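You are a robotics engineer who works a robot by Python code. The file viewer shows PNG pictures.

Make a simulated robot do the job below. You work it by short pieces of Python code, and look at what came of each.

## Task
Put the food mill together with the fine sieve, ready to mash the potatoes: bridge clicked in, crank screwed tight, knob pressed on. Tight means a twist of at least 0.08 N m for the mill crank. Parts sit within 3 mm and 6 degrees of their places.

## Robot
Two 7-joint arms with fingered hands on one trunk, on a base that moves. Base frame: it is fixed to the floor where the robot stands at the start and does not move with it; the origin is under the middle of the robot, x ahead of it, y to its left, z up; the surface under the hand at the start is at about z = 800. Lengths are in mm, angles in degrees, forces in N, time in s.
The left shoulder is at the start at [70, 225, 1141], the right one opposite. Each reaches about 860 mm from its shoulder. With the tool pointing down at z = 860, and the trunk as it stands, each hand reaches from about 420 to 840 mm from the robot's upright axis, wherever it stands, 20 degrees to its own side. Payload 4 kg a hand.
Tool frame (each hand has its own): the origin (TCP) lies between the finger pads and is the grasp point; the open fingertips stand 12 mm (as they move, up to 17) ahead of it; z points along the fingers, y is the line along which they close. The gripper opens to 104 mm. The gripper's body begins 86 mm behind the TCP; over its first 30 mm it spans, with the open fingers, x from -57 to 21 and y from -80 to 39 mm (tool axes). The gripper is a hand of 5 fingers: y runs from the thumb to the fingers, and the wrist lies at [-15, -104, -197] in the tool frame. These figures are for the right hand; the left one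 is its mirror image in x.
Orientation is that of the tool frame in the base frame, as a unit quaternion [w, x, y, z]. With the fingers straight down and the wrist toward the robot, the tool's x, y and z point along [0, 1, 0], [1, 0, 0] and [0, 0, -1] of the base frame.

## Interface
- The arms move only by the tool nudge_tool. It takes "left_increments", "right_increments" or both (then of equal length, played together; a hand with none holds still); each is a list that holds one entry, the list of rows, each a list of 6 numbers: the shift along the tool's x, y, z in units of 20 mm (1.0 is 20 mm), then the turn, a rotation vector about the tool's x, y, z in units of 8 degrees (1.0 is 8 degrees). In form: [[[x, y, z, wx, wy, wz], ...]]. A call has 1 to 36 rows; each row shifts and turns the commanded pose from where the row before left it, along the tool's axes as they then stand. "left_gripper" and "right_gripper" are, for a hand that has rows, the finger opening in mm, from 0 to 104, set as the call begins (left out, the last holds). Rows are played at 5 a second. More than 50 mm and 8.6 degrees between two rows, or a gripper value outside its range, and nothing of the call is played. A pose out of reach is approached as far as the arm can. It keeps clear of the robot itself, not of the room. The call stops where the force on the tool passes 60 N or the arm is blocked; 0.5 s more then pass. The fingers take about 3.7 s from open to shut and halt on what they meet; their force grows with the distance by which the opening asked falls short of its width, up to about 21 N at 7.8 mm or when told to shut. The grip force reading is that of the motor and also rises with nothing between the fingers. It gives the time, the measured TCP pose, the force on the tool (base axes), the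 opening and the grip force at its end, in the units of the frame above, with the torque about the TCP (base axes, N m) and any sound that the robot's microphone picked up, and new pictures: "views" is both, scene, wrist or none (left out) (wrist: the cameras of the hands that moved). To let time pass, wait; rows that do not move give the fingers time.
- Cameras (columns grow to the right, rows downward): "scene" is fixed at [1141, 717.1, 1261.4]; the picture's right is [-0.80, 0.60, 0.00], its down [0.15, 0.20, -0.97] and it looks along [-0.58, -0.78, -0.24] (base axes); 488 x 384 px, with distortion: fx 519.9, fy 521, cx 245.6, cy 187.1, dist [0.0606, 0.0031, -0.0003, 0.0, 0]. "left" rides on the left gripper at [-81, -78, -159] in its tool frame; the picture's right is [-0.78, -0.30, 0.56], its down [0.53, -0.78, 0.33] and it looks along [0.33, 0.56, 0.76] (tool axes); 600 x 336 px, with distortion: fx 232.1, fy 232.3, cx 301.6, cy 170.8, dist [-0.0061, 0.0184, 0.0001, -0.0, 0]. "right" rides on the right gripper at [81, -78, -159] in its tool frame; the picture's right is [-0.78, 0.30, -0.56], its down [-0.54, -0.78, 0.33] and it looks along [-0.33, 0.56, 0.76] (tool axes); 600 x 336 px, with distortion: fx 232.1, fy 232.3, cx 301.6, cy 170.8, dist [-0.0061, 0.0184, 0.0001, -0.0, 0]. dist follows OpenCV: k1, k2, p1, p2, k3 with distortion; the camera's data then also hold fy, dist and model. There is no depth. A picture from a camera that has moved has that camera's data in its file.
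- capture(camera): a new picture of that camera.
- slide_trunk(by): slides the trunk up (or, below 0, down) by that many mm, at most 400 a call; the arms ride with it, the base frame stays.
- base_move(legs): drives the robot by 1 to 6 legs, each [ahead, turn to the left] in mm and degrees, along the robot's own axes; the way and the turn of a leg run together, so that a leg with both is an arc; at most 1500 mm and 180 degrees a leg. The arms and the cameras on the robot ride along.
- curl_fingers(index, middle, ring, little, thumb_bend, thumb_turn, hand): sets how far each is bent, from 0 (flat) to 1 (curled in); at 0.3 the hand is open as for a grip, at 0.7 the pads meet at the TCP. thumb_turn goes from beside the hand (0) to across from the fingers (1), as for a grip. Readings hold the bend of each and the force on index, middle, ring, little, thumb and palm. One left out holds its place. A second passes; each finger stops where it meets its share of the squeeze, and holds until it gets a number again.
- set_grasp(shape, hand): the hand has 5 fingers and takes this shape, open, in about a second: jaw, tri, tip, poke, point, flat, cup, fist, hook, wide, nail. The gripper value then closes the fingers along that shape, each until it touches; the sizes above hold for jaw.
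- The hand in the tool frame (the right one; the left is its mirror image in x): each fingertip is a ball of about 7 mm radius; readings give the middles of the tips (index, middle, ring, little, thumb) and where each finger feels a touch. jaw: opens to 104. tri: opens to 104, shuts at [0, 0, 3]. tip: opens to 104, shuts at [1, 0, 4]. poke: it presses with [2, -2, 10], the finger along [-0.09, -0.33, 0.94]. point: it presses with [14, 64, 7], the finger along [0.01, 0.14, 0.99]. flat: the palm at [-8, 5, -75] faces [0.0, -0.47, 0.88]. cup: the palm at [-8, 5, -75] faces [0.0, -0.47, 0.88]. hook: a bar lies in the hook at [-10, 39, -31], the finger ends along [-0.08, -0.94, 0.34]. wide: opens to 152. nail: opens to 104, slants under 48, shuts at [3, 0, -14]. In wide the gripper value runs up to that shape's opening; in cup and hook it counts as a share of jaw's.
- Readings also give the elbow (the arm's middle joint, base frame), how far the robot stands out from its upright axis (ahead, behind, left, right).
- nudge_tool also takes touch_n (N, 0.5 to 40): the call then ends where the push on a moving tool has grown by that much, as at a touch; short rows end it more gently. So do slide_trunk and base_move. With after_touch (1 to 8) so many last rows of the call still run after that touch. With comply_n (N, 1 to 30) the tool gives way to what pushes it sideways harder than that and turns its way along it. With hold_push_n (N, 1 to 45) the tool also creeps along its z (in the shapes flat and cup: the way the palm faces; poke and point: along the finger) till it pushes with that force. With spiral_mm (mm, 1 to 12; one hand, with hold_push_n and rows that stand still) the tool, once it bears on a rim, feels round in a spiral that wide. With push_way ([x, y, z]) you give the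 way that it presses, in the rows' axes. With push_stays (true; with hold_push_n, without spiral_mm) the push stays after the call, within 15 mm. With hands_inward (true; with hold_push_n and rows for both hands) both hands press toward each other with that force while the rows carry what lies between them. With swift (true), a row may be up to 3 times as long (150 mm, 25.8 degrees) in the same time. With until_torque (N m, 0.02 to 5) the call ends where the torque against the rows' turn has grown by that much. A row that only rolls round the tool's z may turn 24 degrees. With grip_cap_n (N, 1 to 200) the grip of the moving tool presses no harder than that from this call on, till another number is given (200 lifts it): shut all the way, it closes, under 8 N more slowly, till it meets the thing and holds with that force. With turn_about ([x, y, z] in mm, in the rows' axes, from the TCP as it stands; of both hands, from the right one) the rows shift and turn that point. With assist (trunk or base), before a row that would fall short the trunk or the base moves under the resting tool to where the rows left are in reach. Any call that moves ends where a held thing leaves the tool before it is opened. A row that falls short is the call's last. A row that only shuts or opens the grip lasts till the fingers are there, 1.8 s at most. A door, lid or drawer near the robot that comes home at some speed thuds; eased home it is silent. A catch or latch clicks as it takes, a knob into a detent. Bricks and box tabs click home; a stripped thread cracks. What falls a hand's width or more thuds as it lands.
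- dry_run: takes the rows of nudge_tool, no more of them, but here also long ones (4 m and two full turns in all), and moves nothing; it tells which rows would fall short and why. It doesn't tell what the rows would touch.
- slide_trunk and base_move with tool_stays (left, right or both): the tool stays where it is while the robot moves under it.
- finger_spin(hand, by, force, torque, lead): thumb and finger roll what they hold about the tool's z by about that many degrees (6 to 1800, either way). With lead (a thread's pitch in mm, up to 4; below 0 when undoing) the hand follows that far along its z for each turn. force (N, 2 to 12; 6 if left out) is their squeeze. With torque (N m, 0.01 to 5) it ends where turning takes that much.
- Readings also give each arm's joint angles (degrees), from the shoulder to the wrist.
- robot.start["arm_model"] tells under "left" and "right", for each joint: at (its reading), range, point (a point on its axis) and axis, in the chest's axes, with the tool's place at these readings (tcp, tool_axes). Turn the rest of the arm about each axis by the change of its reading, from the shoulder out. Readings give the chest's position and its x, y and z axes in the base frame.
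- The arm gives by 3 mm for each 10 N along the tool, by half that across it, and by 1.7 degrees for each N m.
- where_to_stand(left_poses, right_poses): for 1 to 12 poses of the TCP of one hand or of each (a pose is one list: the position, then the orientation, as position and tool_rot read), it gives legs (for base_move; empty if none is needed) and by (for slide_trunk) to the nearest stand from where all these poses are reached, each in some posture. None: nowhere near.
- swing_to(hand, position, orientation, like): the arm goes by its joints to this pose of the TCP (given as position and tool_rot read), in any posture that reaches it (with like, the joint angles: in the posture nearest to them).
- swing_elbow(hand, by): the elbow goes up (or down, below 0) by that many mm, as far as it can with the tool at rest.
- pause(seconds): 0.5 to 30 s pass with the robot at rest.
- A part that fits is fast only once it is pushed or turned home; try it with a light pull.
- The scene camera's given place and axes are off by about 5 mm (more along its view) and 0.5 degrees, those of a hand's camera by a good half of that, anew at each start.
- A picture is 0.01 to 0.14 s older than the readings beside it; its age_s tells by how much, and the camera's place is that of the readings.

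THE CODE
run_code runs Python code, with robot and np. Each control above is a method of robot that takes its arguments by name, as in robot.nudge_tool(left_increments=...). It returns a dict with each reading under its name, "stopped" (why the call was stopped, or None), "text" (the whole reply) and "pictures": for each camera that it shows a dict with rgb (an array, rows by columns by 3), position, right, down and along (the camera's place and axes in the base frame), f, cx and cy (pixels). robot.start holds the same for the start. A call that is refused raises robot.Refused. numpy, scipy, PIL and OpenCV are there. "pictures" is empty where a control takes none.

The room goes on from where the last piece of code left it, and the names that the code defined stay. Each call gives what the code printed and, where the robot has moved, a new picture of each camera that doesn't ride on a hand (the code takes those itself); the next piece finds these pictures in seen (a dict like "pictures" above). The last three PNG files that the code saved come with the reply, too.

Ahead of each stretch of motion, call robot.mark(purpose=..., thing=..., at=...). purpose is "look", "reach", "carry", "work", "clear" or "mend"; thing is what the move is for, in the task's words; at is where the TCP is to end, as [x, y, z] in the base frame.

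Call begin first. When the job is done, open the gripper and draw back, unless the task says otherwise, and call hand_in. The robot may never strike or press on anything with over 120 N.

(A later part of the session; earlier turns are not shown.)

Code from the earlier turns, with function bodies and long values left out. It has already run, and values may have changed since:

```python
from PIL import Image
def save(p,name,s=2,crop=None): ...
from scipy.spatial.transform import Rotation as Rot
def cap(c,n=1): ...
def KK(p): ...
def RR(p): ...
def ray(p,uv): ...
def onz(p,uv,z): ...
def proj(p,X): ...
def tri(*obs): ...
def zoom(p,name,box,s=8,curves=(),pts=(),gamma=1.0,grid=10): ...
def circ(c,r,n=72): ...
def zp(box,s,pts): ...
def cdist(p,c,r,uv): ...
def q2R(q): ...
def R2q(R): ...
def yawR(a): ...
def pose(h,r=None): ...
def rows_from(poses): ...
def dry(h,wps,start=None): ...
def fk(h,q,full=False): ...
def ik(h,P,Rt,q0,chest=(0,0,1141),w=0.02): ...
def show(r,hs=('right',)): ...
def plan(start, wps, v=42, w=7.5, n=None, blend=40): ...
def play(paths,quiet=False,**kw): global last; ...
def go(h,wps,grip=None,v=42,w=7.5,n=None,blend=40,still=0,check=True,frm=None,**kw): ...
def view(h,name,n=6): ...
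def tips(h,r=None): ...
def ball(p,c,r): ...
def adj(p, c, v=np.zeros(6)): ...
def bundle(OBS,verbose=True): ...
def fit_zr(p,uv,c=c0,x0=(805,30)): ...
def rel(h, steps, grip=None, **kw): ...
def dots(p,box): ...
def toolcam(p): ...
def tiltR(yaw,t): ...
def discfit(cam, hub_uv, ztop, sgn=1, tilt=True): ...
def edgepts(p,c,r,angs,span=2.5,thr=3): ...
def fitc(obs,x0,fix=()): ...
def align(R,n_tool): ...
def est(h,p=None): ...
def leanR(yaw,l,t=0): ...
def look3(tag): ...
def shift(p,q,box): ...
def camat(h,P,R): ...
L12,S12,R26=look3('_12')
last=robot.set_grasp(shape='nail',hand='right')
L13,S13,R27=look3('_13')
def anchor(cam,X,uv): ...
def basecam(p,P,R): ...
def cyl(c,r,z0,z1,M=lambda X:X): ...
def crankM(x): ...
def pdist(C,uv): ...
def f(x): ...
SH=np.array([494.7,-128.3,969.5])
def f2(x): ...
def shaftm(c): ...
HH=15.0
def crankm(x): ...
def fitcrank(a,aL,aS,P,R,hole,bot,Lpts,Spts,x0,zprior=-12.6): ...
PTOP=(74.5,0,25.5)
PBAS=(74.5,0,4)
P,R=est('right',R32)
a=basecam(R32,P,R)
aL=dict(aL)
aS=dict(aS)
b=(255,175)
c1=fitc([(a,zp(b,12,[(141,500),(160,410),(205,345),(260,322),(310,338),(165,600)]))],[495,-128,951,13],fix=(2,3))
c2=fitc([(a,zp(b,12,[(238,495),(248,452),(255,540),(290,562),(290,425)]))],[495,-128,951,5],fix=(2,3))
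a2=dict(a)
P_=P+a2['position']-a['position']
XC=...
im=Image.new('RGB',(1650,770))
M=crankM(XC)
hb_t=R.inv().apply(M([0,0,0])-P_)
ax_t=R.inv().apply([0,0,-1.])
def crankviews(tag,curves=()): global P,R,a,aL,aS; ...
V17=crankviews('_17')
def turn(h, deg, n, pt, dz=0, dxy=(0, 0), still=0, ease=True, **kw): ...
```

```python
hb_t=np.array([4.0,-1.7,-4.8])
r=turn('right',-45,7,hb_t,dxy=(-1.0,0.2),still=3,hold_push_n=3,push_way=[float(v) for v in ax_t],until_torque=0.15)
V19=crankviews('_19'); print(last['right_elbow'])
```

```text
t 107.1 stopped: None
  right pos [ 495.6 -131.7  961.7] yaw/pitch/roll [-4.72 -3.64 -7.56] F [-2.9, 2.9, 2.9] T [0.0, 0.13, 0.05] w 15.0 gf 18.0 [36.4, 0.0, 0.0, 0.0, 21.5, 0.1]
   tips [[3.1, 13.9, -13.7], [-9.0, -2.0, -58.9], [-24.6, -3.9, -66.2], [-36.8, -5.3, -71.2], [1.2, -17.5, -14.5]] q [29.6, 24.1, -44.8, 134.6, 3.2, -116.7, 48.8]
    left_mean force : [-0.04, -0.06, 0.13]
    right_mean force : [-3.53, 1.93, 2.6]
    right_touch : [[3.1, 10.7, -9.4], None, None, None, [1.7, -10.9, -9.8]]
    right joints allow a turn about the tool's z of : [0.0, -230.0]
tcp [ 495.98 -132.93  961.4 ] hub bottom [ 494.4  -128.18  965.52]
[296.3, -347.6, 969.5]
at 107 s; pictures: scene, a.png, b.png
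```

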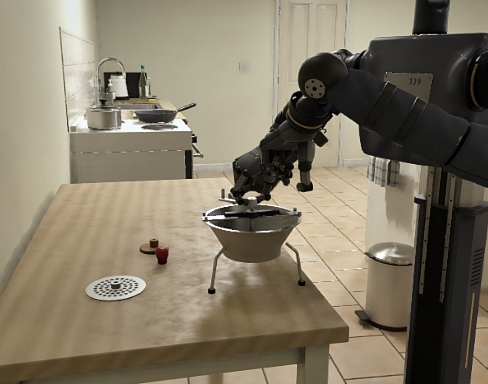

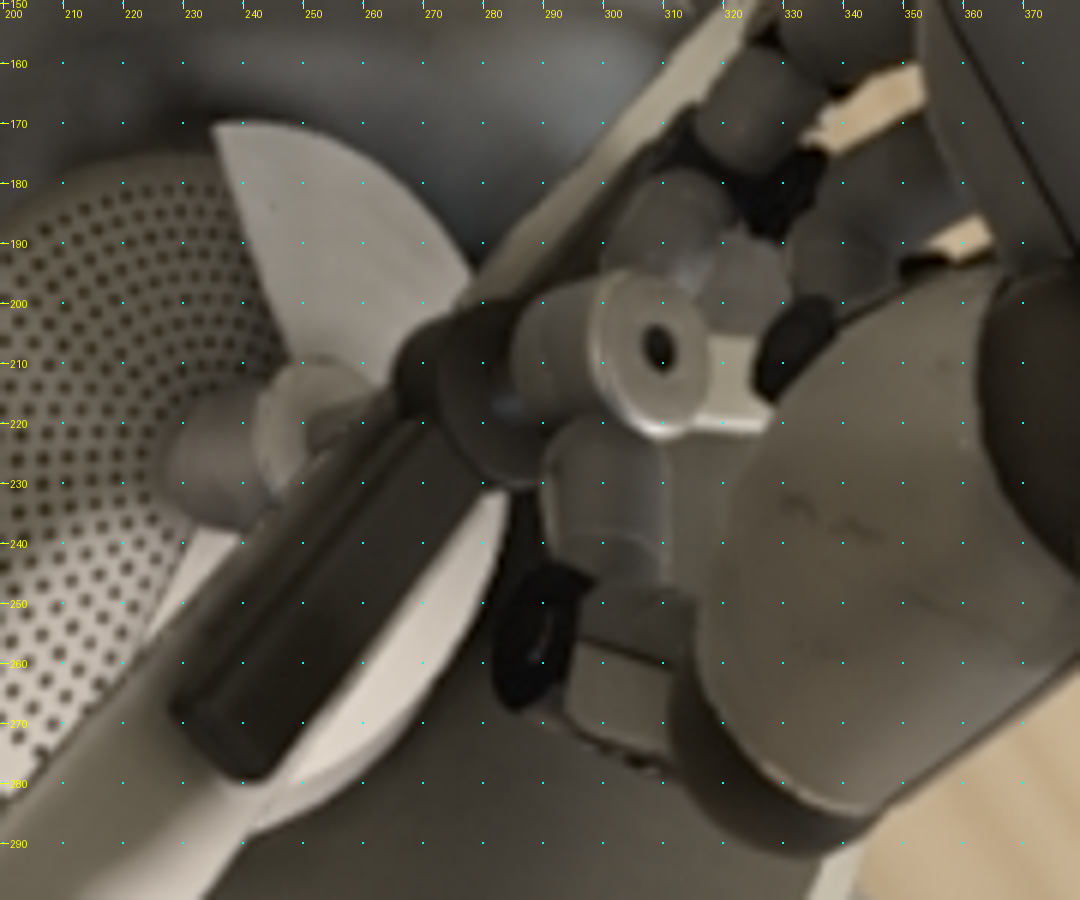

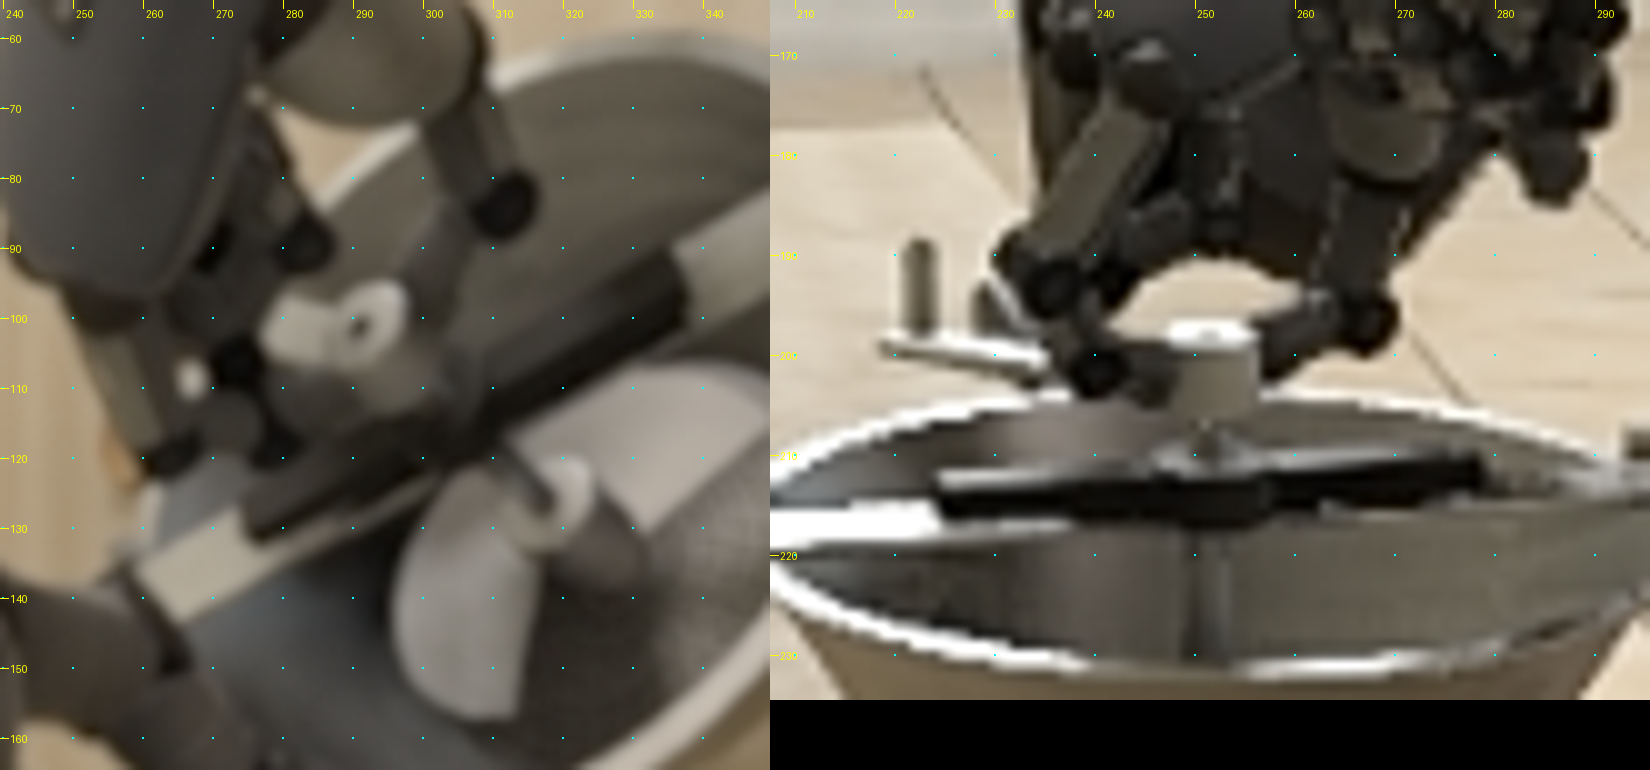

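```python
r=rel('right',[(-0.6,0.35,1.0),(-0.6,0.35,1.0),(0,0,1.0)]+[(0,0,0)]*3)
V20=crankviews('_20')
for n,Va,Vb in (('17-19',V17,V19),('19-20',V19,V20)):
    print(n,'scene bowl',shift(Va[1],Vb[1],(205,222,300,265)),'left bowl',shift(Va[0],Vb[0],(335,65,380,170)))
print('hub',shift(V19[1],V20[1],(247,193,260,206)),'pin',shift(V19[1],V20[1],(216,185,228,202)))
```

```text
t 108.3 stopped: None
  right pos [ 496.4 -133.7  962.5] yaw/pitch/roll [-4.63 -3.73 -7.81] F [1.4, 2.7, -1.8] T [-0.02, 0.03, -0.02] w 14.3 gf 18.0 [15.6, 0.0, 0.0, 0.1, 14.0, 0.0]
   tips [[3.1, 13.9, -13.7], [-9.0, -2.0, -58.9], [-24.6, -3.9, -66.2], [-36.8, -5.3, -71.2], [4.5, -16.2, -15.2]] q [47.0, 34.9, -62.8, 134.7, 18.6, -113.3, 70.0]
    left_mean force : [0.26, -0.11, -0.03]
    right_mean force : [1.9, 2.13, -1.61]
    right_touch : [[4.7, 9.7, -10.3], None, None, None, [5.4, -12.7, -12.3]]
    right joints allow a turn about the tool's z of : [0.0, -230.0]
tcp [ 496.59 -133.64  963.34] hub bottom [ 495.   -128.88  967.43]
17-19 scene bowl (0.883, array([ 0.2 , -0.32], dtype=float32)) left bowl (0.767, array([ 0.32, -0.41], dtype=float32))
19-20 scene bowl (0.955, array([0.15, 0.31], dtype=float32)) left bowl (0.857, array([0.78, 1.15], dtype=float32))
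Traceback (most recent call last):
  File "code61", line 6, in <module>
    print('hub',shift(V19[1],V20[1],(247,193,260,206)),'pin',shift(V19[1],V20[1],(216,185,228,202)))
                                                             ~~~~~^^^^^^^^^^^^^^^^^^^^^^^^^^^^^^^^^
  File "code45", line 6, in shift
    cc,M=cv2.findTransformECC(a,b,np.eye(2,3,dtype=np.float32),cv2.MOTION_TRANSLATION,(3,100,1e-6),None,3); return round(cc,3),M[:,2]
         ~~~~~~~~~~~~~~~~~~~~^^^^^^^^^^^^^^^^^^^^^^^^^^^^^^^^^^^^^^^^^^^^^^^^^^^^^^^^^^^^^^^^^^^^^^^^^^^^^
cv2.error: OpenCV(4.12.0) /io/opencv/modules/video/src/ecc.cpp:589: error: (-7:Iterations do not converge) The algorithm stopped before its convergence. The correlation is going to be minimized. Images may be uncorrelated or non-overlapped in function 'findTransformECC'
at 108 s; pictures: scene, a.png, b.png
```

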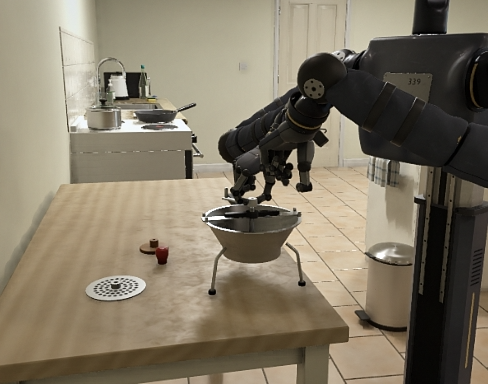

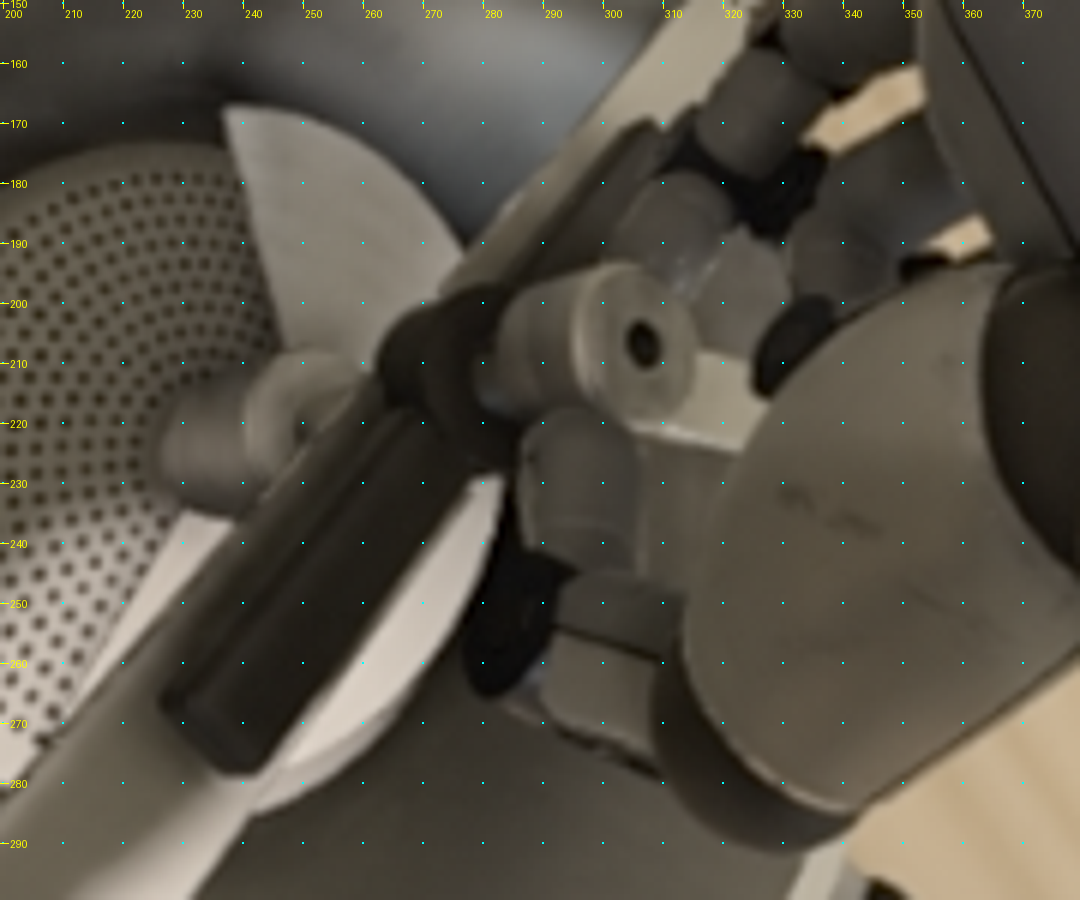

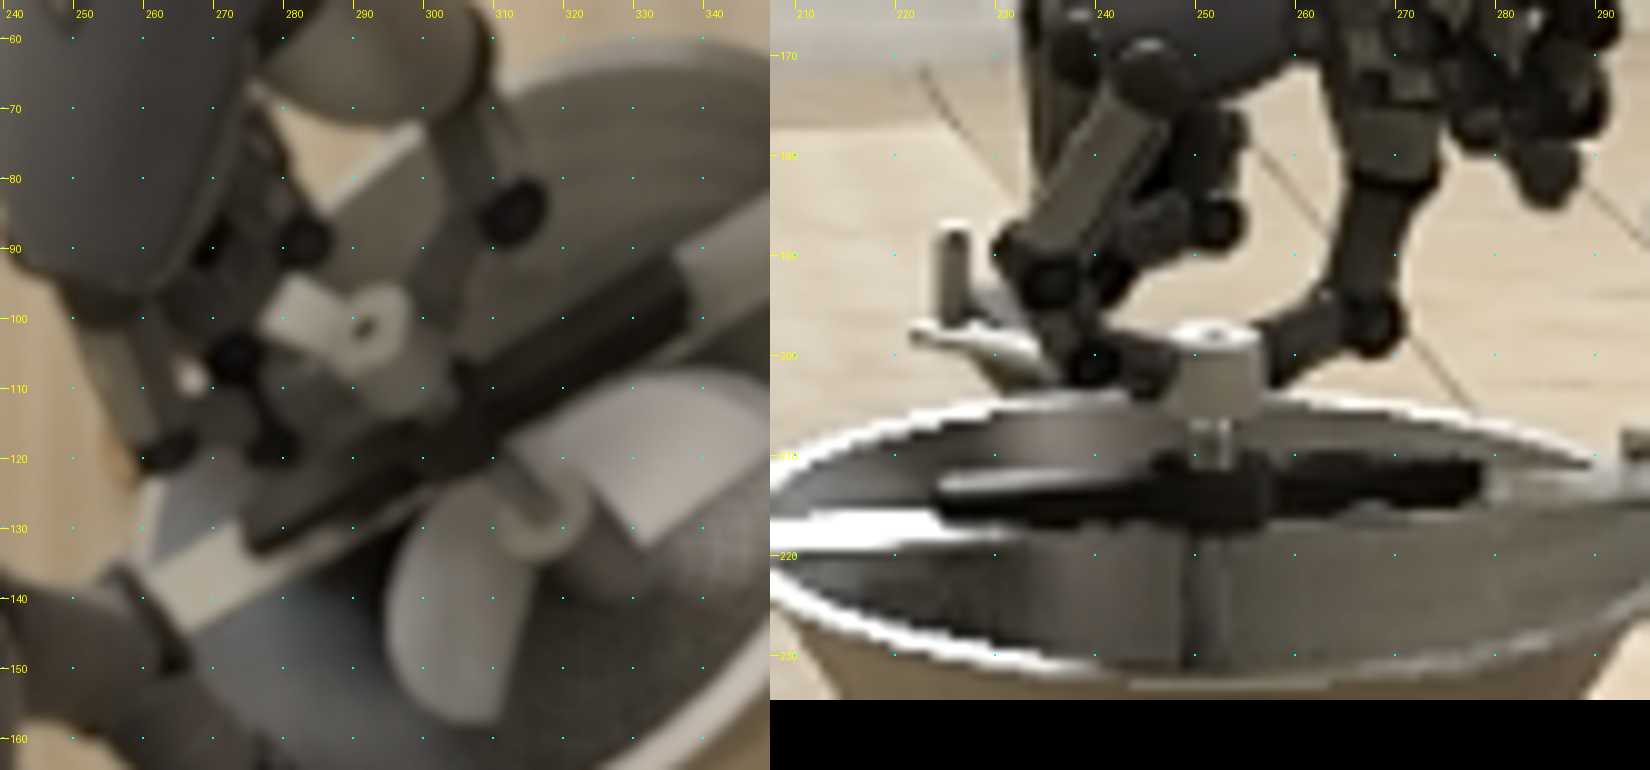

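```python
Sa,Sb=V17[1],V20[1]; La,Lb=V17[0],V20[0]
for nm,box in (('foot1',(203,281,222,298)),('foot2',(293,273,312,290)),('bowl bottom',(228,252,275,268)),('table',(80,270,150,305))):
    print(nm,shift(S12,Sa,box),shift(S12,V19[1],box),shift(S12,Sb,box))
for nm,box in (('foot2',(388,142,410,163)),('foot1',(297,180,317,198)),('lug',(352,62,378,96)),('floor',(420,20,480,100))):
    print(nm,shift(L13,La,box),shift(L13,V19[0],box),shift(L13,Lb,box))
im=Image.new('RGB',(1560,840)); im.paste(zoom(V19[1],None,(190,165,320,305),6,gamma=.8),(0,0)); im.paste(zoom(Sb,None,(190,165,320,305),6,gamma=.8),(780,0)); im.save('b.png')
print(last['right_elbow'],last['chest position'])
```

```text
foot1 (0.854, array([ 0.28, -0.3 ], dtype=float32)) (0.836, array([-0.02, -0.36], dtype=float32)) (0.897, array([0.72, 0.71], dtype=float32))
foot2 (0.872, array([-0.29,  0.17], dtype=float32)) (0.839, array([-0.35,  0.05], dtype=float32)) (0.95, array([0.27, 0.3 ], dtype=float32))
bowl bottom (0.789, array([-0.29, -0.38], dtype=float32)) (0.836, array([ 0.28, -0.22], dtype=float32)) (0.95, array([0.04, 0.37], dtype=float32))
table (0.991, array([-0.04, -0.04], dtype=float32)) (0.991, array([-0.05, -0.05], dtype=float32)) (0.991, array([-0.06, -0.05], dtype=float32))
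foot2 (0.8, array([-0.41,  0.45], dtype=float32)) (0.838, array([-0.5 ,  0.28], dtype=float32)) (0.987, array([0.15, 0.68], dtype=float32))
foot1 (0.889, array([0.42, 0.07], dtype=float32)) (0.944, array([-0.22,  0.21], dtype=float32)) (0.925, array([0.55, 2.35], dtype=float32))
lug (0.936, array([0.29, 0.2 ], dtype=float32)) (0.85, array([-0.61,  0.42], dtype=float32)) (0.736, array([-0.26,  0.82], dtype=float32))
floor (0.999, array([-0.02,  0.01], dtype=float32)) (0.996, array([0.03, 0.09], dtype=float32)) (0.995, array([0.01, 0.11], dtype=float32))
[341.3, -397.1, 1041.2] [59.5, 0.9, 1226.7]
at 108 s; pictures: b.png
```

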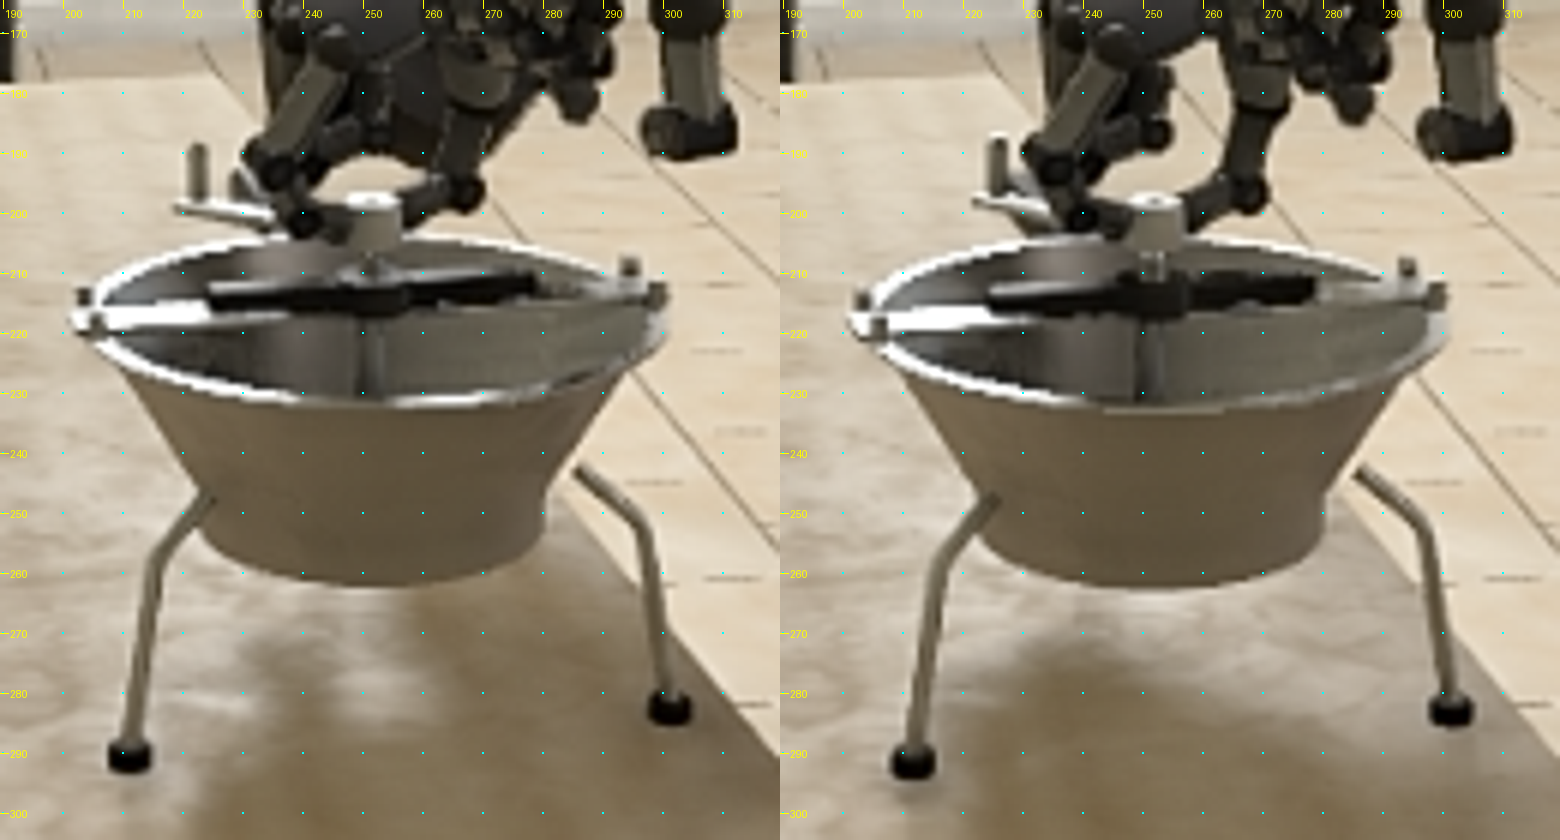

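```python
r=rel('right',[(0.4,0.5,0.6),(0.4,0.5,0.6)]+[(0,0,0)]*3)
V21=crankviews('_21'); print(last['right_elbow'])
im=Image.new('RGB',(1500,600))
for i,V in enumerate((V19,V20,V21)): im.paste(zoom(V[1],None,(240,190,265,220),20,gamma=.8),(500*i,0))
im.save('c.png')
```

```text
t 109.4 stopped: None
  right pos [ 496.6 -131.   963.9] yaw/pitch/roll [-4.86 -3.75 -7.96] F [0.9, 0.0, -2.0] T [0.01, 0.02, 0.01] w 14.2 gf 18.8 [15.3, 0.0, 0.0, 0.0, 14.8, 0.0]
   tips [[3.1, 13.9, -13.7], [-9.0, -2.0, -58.9], [-24.6, -3.9, -66.2], [-36.8, -5.3, -71.2], [4.5, -16.2, -15.2]] q [47.2, 34.5, -62.6, 134.5, 18.8, -113.7, 69.8]
    left_mean force : [-0.11, 0.53, 0.02]
    right_mean force : [1.05, 0.92, -2.97]
    right_touch : [[5.8, 9.9, -10.0], None, None, None, [4.8, -11.9, -11.6]]
    right joints allow a turn about the tool's z of : [0.0, -230.0]
tcp [ 497.31 -131.84  964.13] hub bottom [ 495.74 -127.06  968.21]
[346.0, -394.8, 1041.9]
at 109 s; pictures: scene, a.png, b.png, c.png
```

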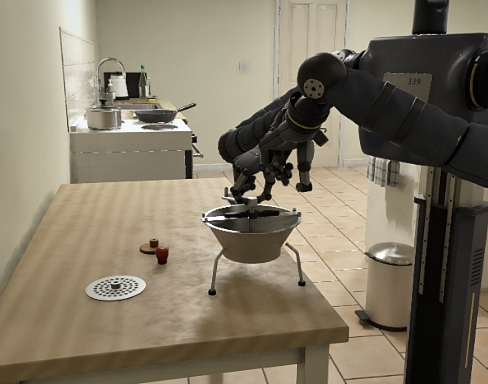

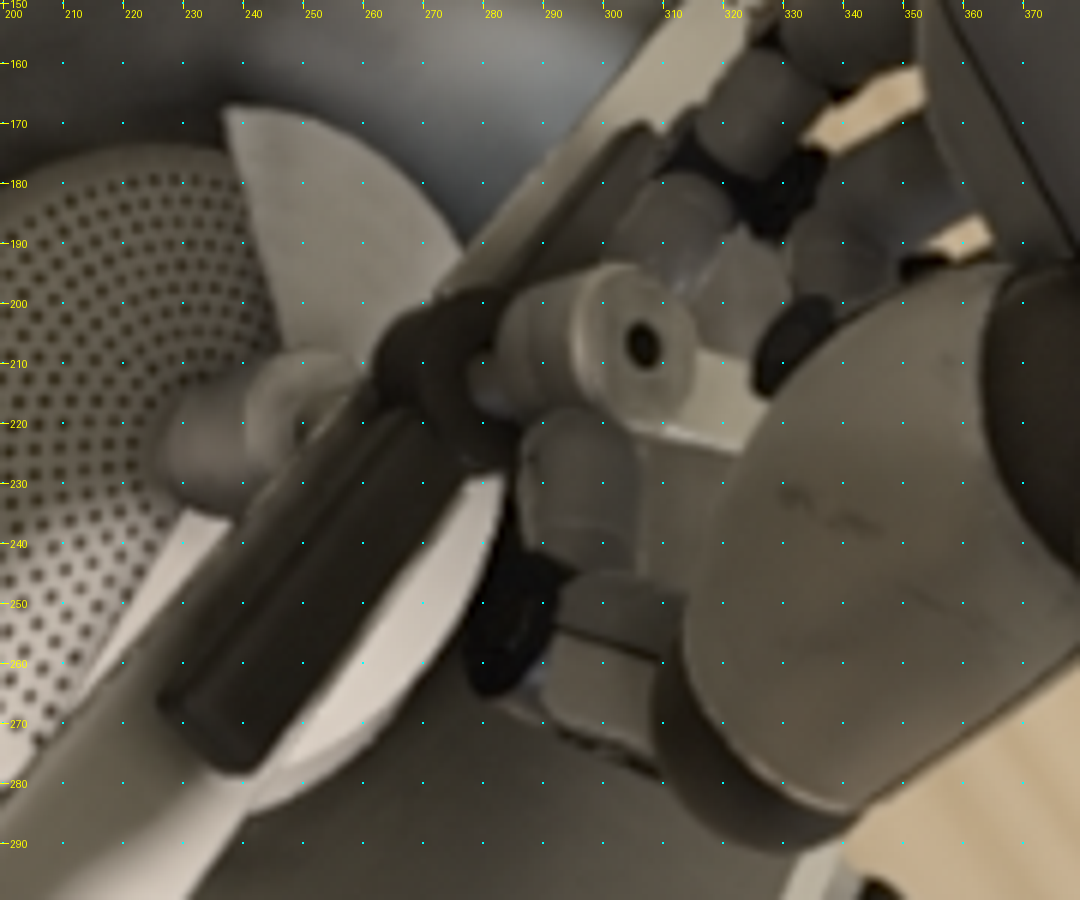

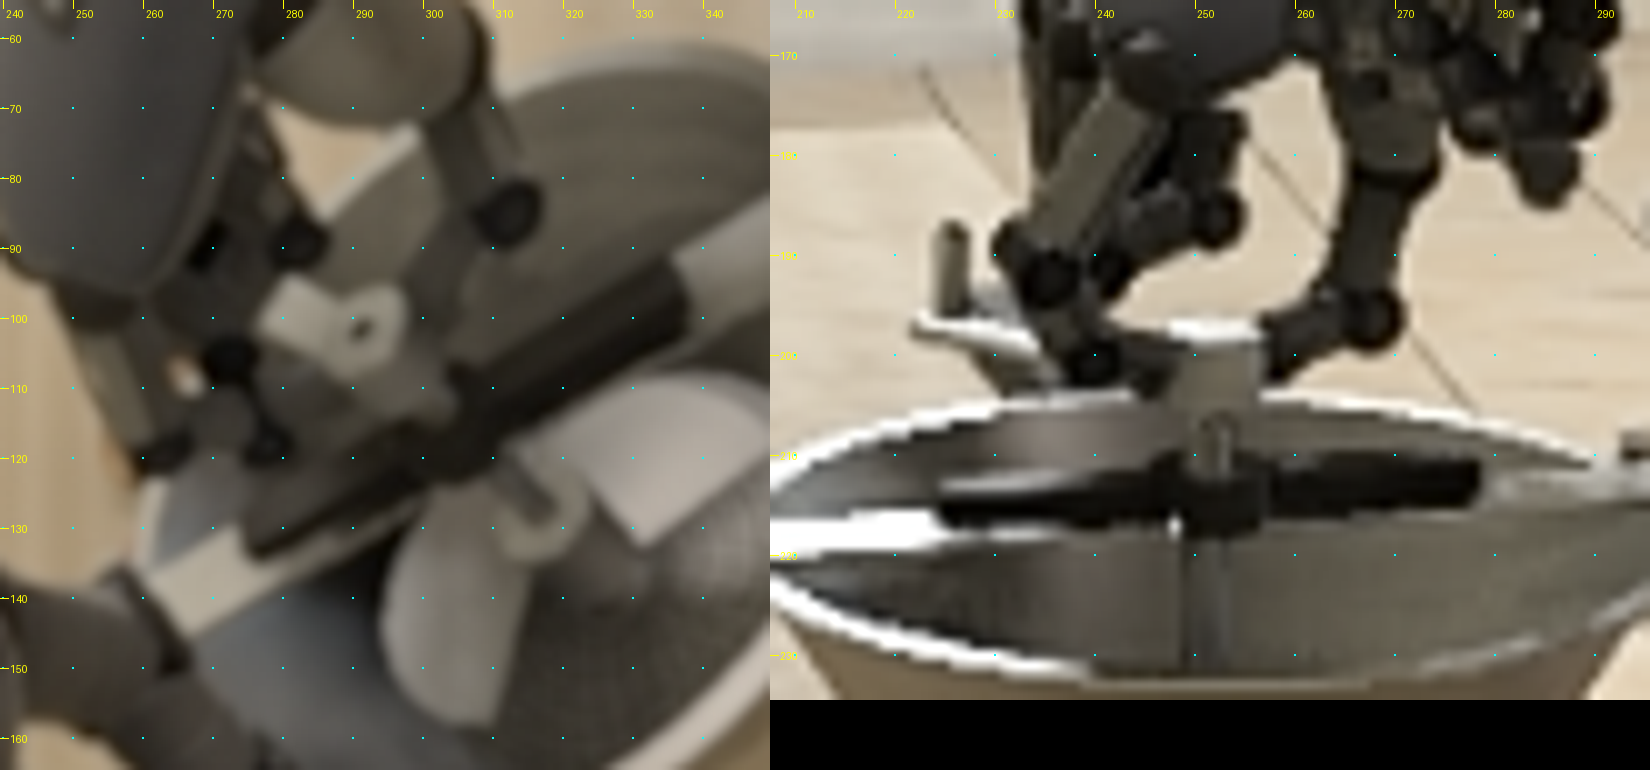

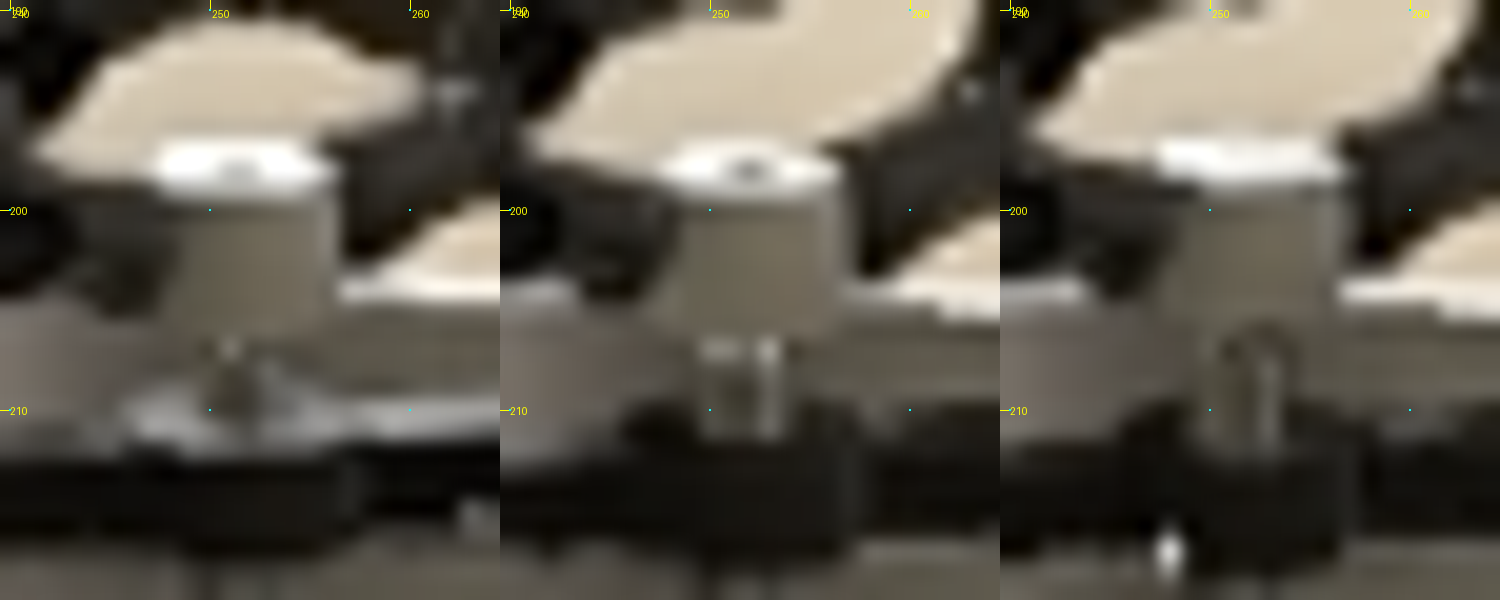

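```python
r=rel('right',[(0.2,0.2,-1.5)],quiet=True)
r=rel('right',[(0,0,0)]*2,grip=33,quiet=True)
P,R=est('right'); hubw=P+R.apply([6.0,-1.7,-3.8]); print(hubw)
Rg=yawR(45); Pg=hubw-Rg.apply([2.5,-1,-1.5])
r=go('right',[(P+[0,0,2],Rot.from_euler('z',10,degrees=True)*R),(Pg,Rg)],frm=(P,R),blend=20)
hb_t=np.array([2.5,-1,-1.5])
V22=crankviews('_22'); print(last['right_elbow'])
t=toolcam(V22[2])
zoom(t,'c.png',(255,165,355,265),10,gamma=.7,curves=[circ(hb_t,11.3),circ(hb_t-[0,0,14],11.3),circ(hb_t-[0,0,15],2.8)])
```

```text
[ 494.7  -126.23  965.94]
t 113.7 stopped: None
  right pos [ 497.7 -125.5  963.9] yaw/pitch/roll [44.97 -0.09 -0.21] F [1.6, -0.6, -0.2] T [0.0, 0.03, 0.01] w 32.6 gf 0.0 [0.0, 0.1, 0.1, 0.0, 0.1, 0.1]
   tips [[1.6, 24.3, -12.9], [-8.6, -3.9, -47.0], [-25.1, -7.0, -56.0], [-36.3, -8.1, -61.6], [1.9, -25.0, -15.3]] q [48.5, 53.6, -55.9, 129.3, 57.2, -68.9, 22.3]
    right joints allow a turn about the tool's z of : [130.0, -210.0]
tcp [ 497.66 -125.86  964.26] hub bottom [ 495.18 -124.8   965.75]
[294.1, -482.7, 1094.5]
at 114 s; pictures: scene, a.png, b.png, c.png
```

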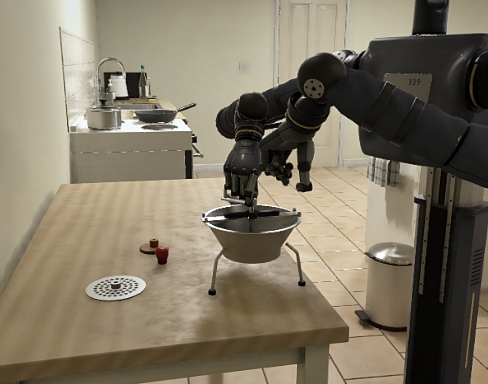

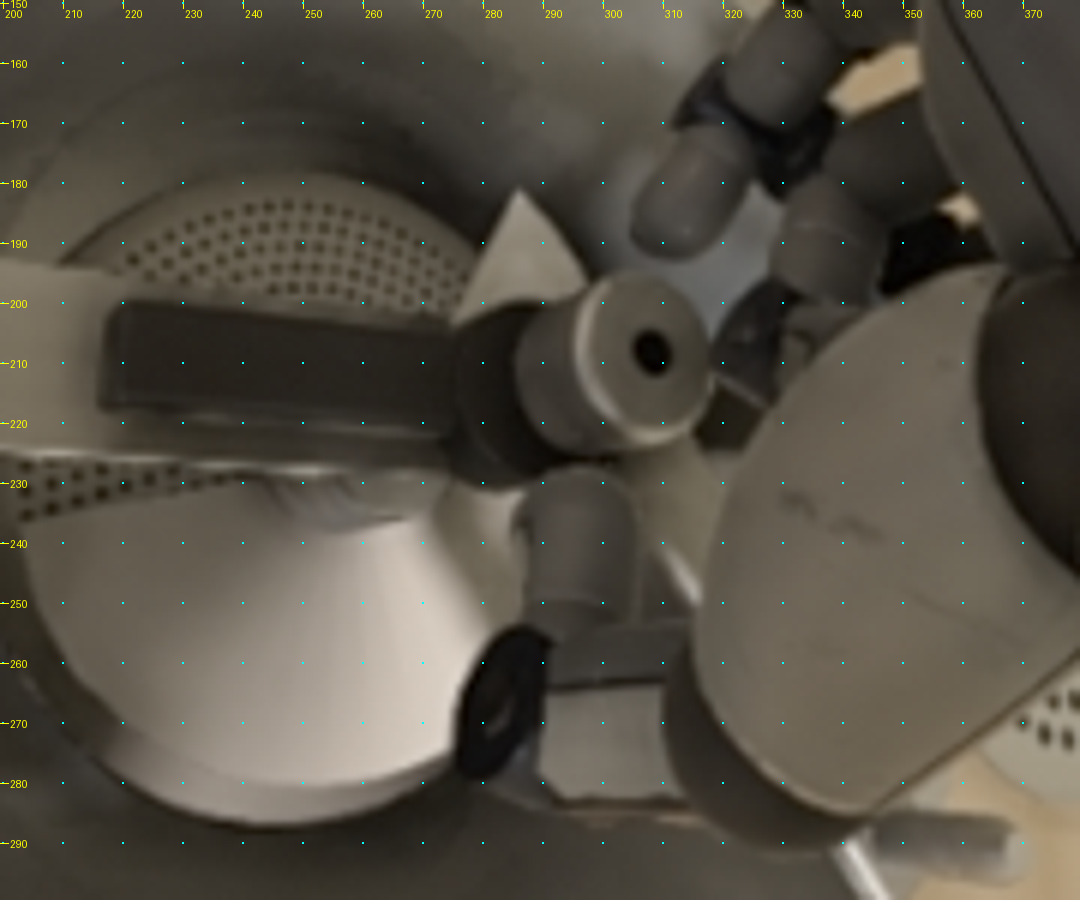

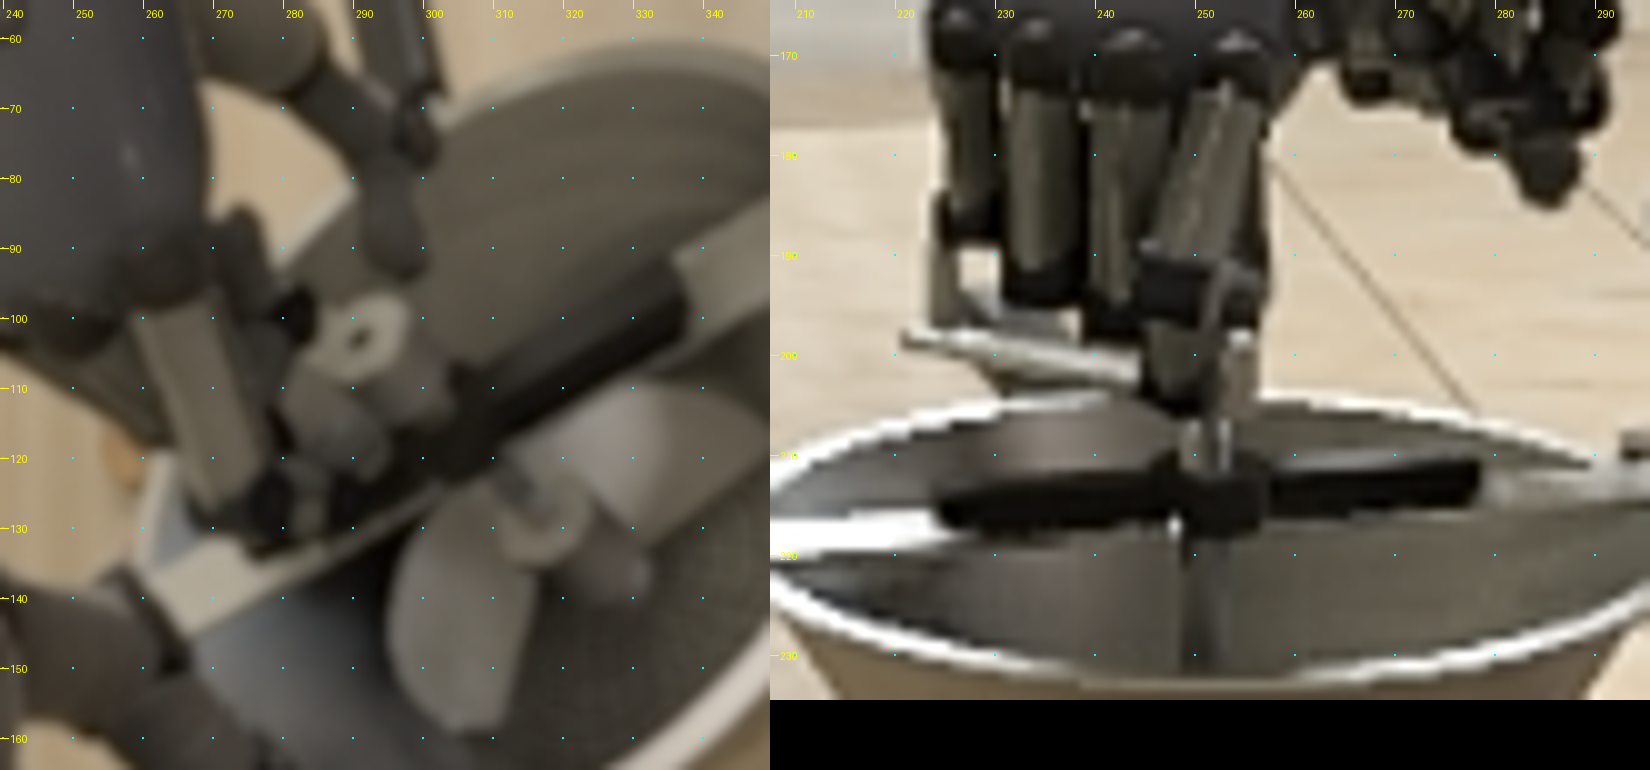

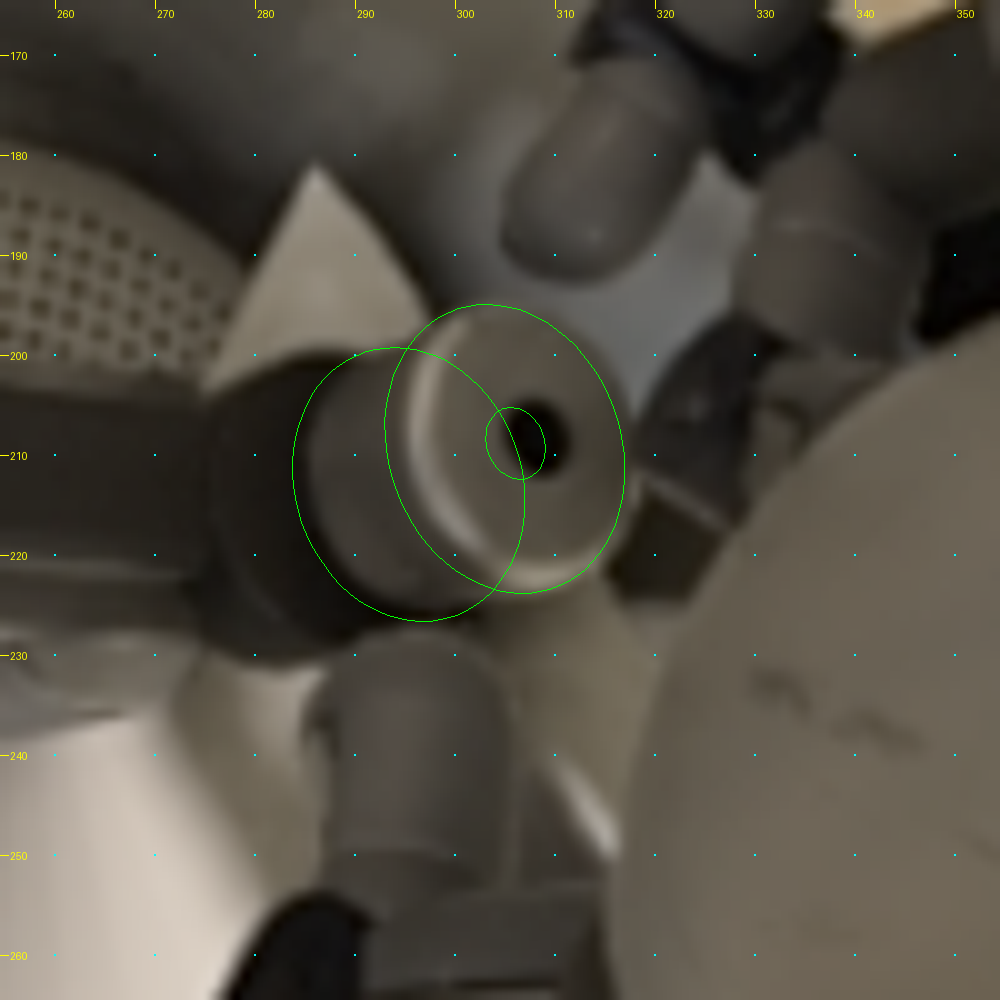

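```python
g=R.inv().apply(np.array([496.5,-125,877.6])-P); d=discfit(t,proj(t,g)[0],g[2],tilt=False);print(g,d,P+R.apply(d[0][:3]))
for z in (-15,-16.5,-18,-19.5): print(z,onz(t,(308.1,208.3),z))
b=(255,165)
print('bridge top',fitc([(t,zp(b,10,[(205,490),(222,410),(270,365),(330,350),(225,575),(270,622)]))],[2,-1,P[2]-951,13],fix=(2,3)))
print('hub bottom',fitc([(t,zp(b,10,[(307,470),(322,400),(365,355),(325,545),(370,595),(430,610)]))],[2,-1,-1.5,11],fix=(2,)))
print(tri((aL,(291,103)),(a,(308.1,208.3)),(aS,(251.3,198.2))))
print(tri((a,(367.5,291.5)),(aS,(224.8,187.7))),tri((a,(347,288)),(aS,(224.8,197))))
```

```text
[ 1.75 -0.34 86.65] (array([ 1.69, -0.02, 91.75,  0.  , -0.  ]), 80, 177) [ 496.79 -124.81  872.51]
-15 [  0.13   1.15 -15.  ]
-16.5 [  0.96   0.32 -16.5 ]
-18 [  1.78  -0.5  -18.  ]
-19.5 [  2.6   -1.33 -19.5 ]
bridge top (array([ 1.89,  1.17, 13.26, 13.  ]), 6, 0.13)
hub bottom (array([ 1.96, -0.34, -1.5 , 10.92]), 6, 0.16)
(array([ 498.23, -125.33,  979.93]), [array([-0.1,  0.1]), array([0.6, 0.3]), array([0.3, 0.1])])
(array([ 516.26, -198.31,  990.5 ]), [array([0.9, 0.3]), array([0.2, 0.2])]) (array([ 516.78, -197.13,  969.44]), [array([1.3, 0.5]), array([0.4, 0.3])])
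at 114 s; pictures: none, as the robot has not moved
```

```python
def spin(**kw):
    global last
    r=robot.finger_spin(hand='right',**kw); last=r; show(r); return r
r=spin(by=150,force=6,torque=0.1,lead=1.5)
V23=crankviews('_23')
```

```text
t 127.0 stopped: None
  right pos [ 497.6 -127.   962.4] yaw/pitch/roll [44.82 -0.04 -0.11] F [-0.8, 0.3, -0.3] T [-0.02, 0.0, 0.0] w 23.7 gf 0.0 [0.0, 0.0, 0.0, 0.0, 0.1, 0.1]
   tips [[8.1, 19.3, -13.1], [-8.4, -2.8, -51.5], [-25.0, -6.1, -59.2], [-37.5, -6.6, -65.4], [-1.5, -18.4, -15.5]] q [48.4, 53.7, -55.9, 129.3, 57.1, -68.8, 22.3]
    left_mean force : [0.15, 0.11, 0.11]
    right_mean force : [0.89, 0.57, 0.6]
    fingers rolled : 149.0
    strokes : 5
tcp [ 498.06 -127.    963.5 ] hub bottom [ 495.58 -125.93  965.  ]
at 127 s; pictures: scene, a.png, b.png
```

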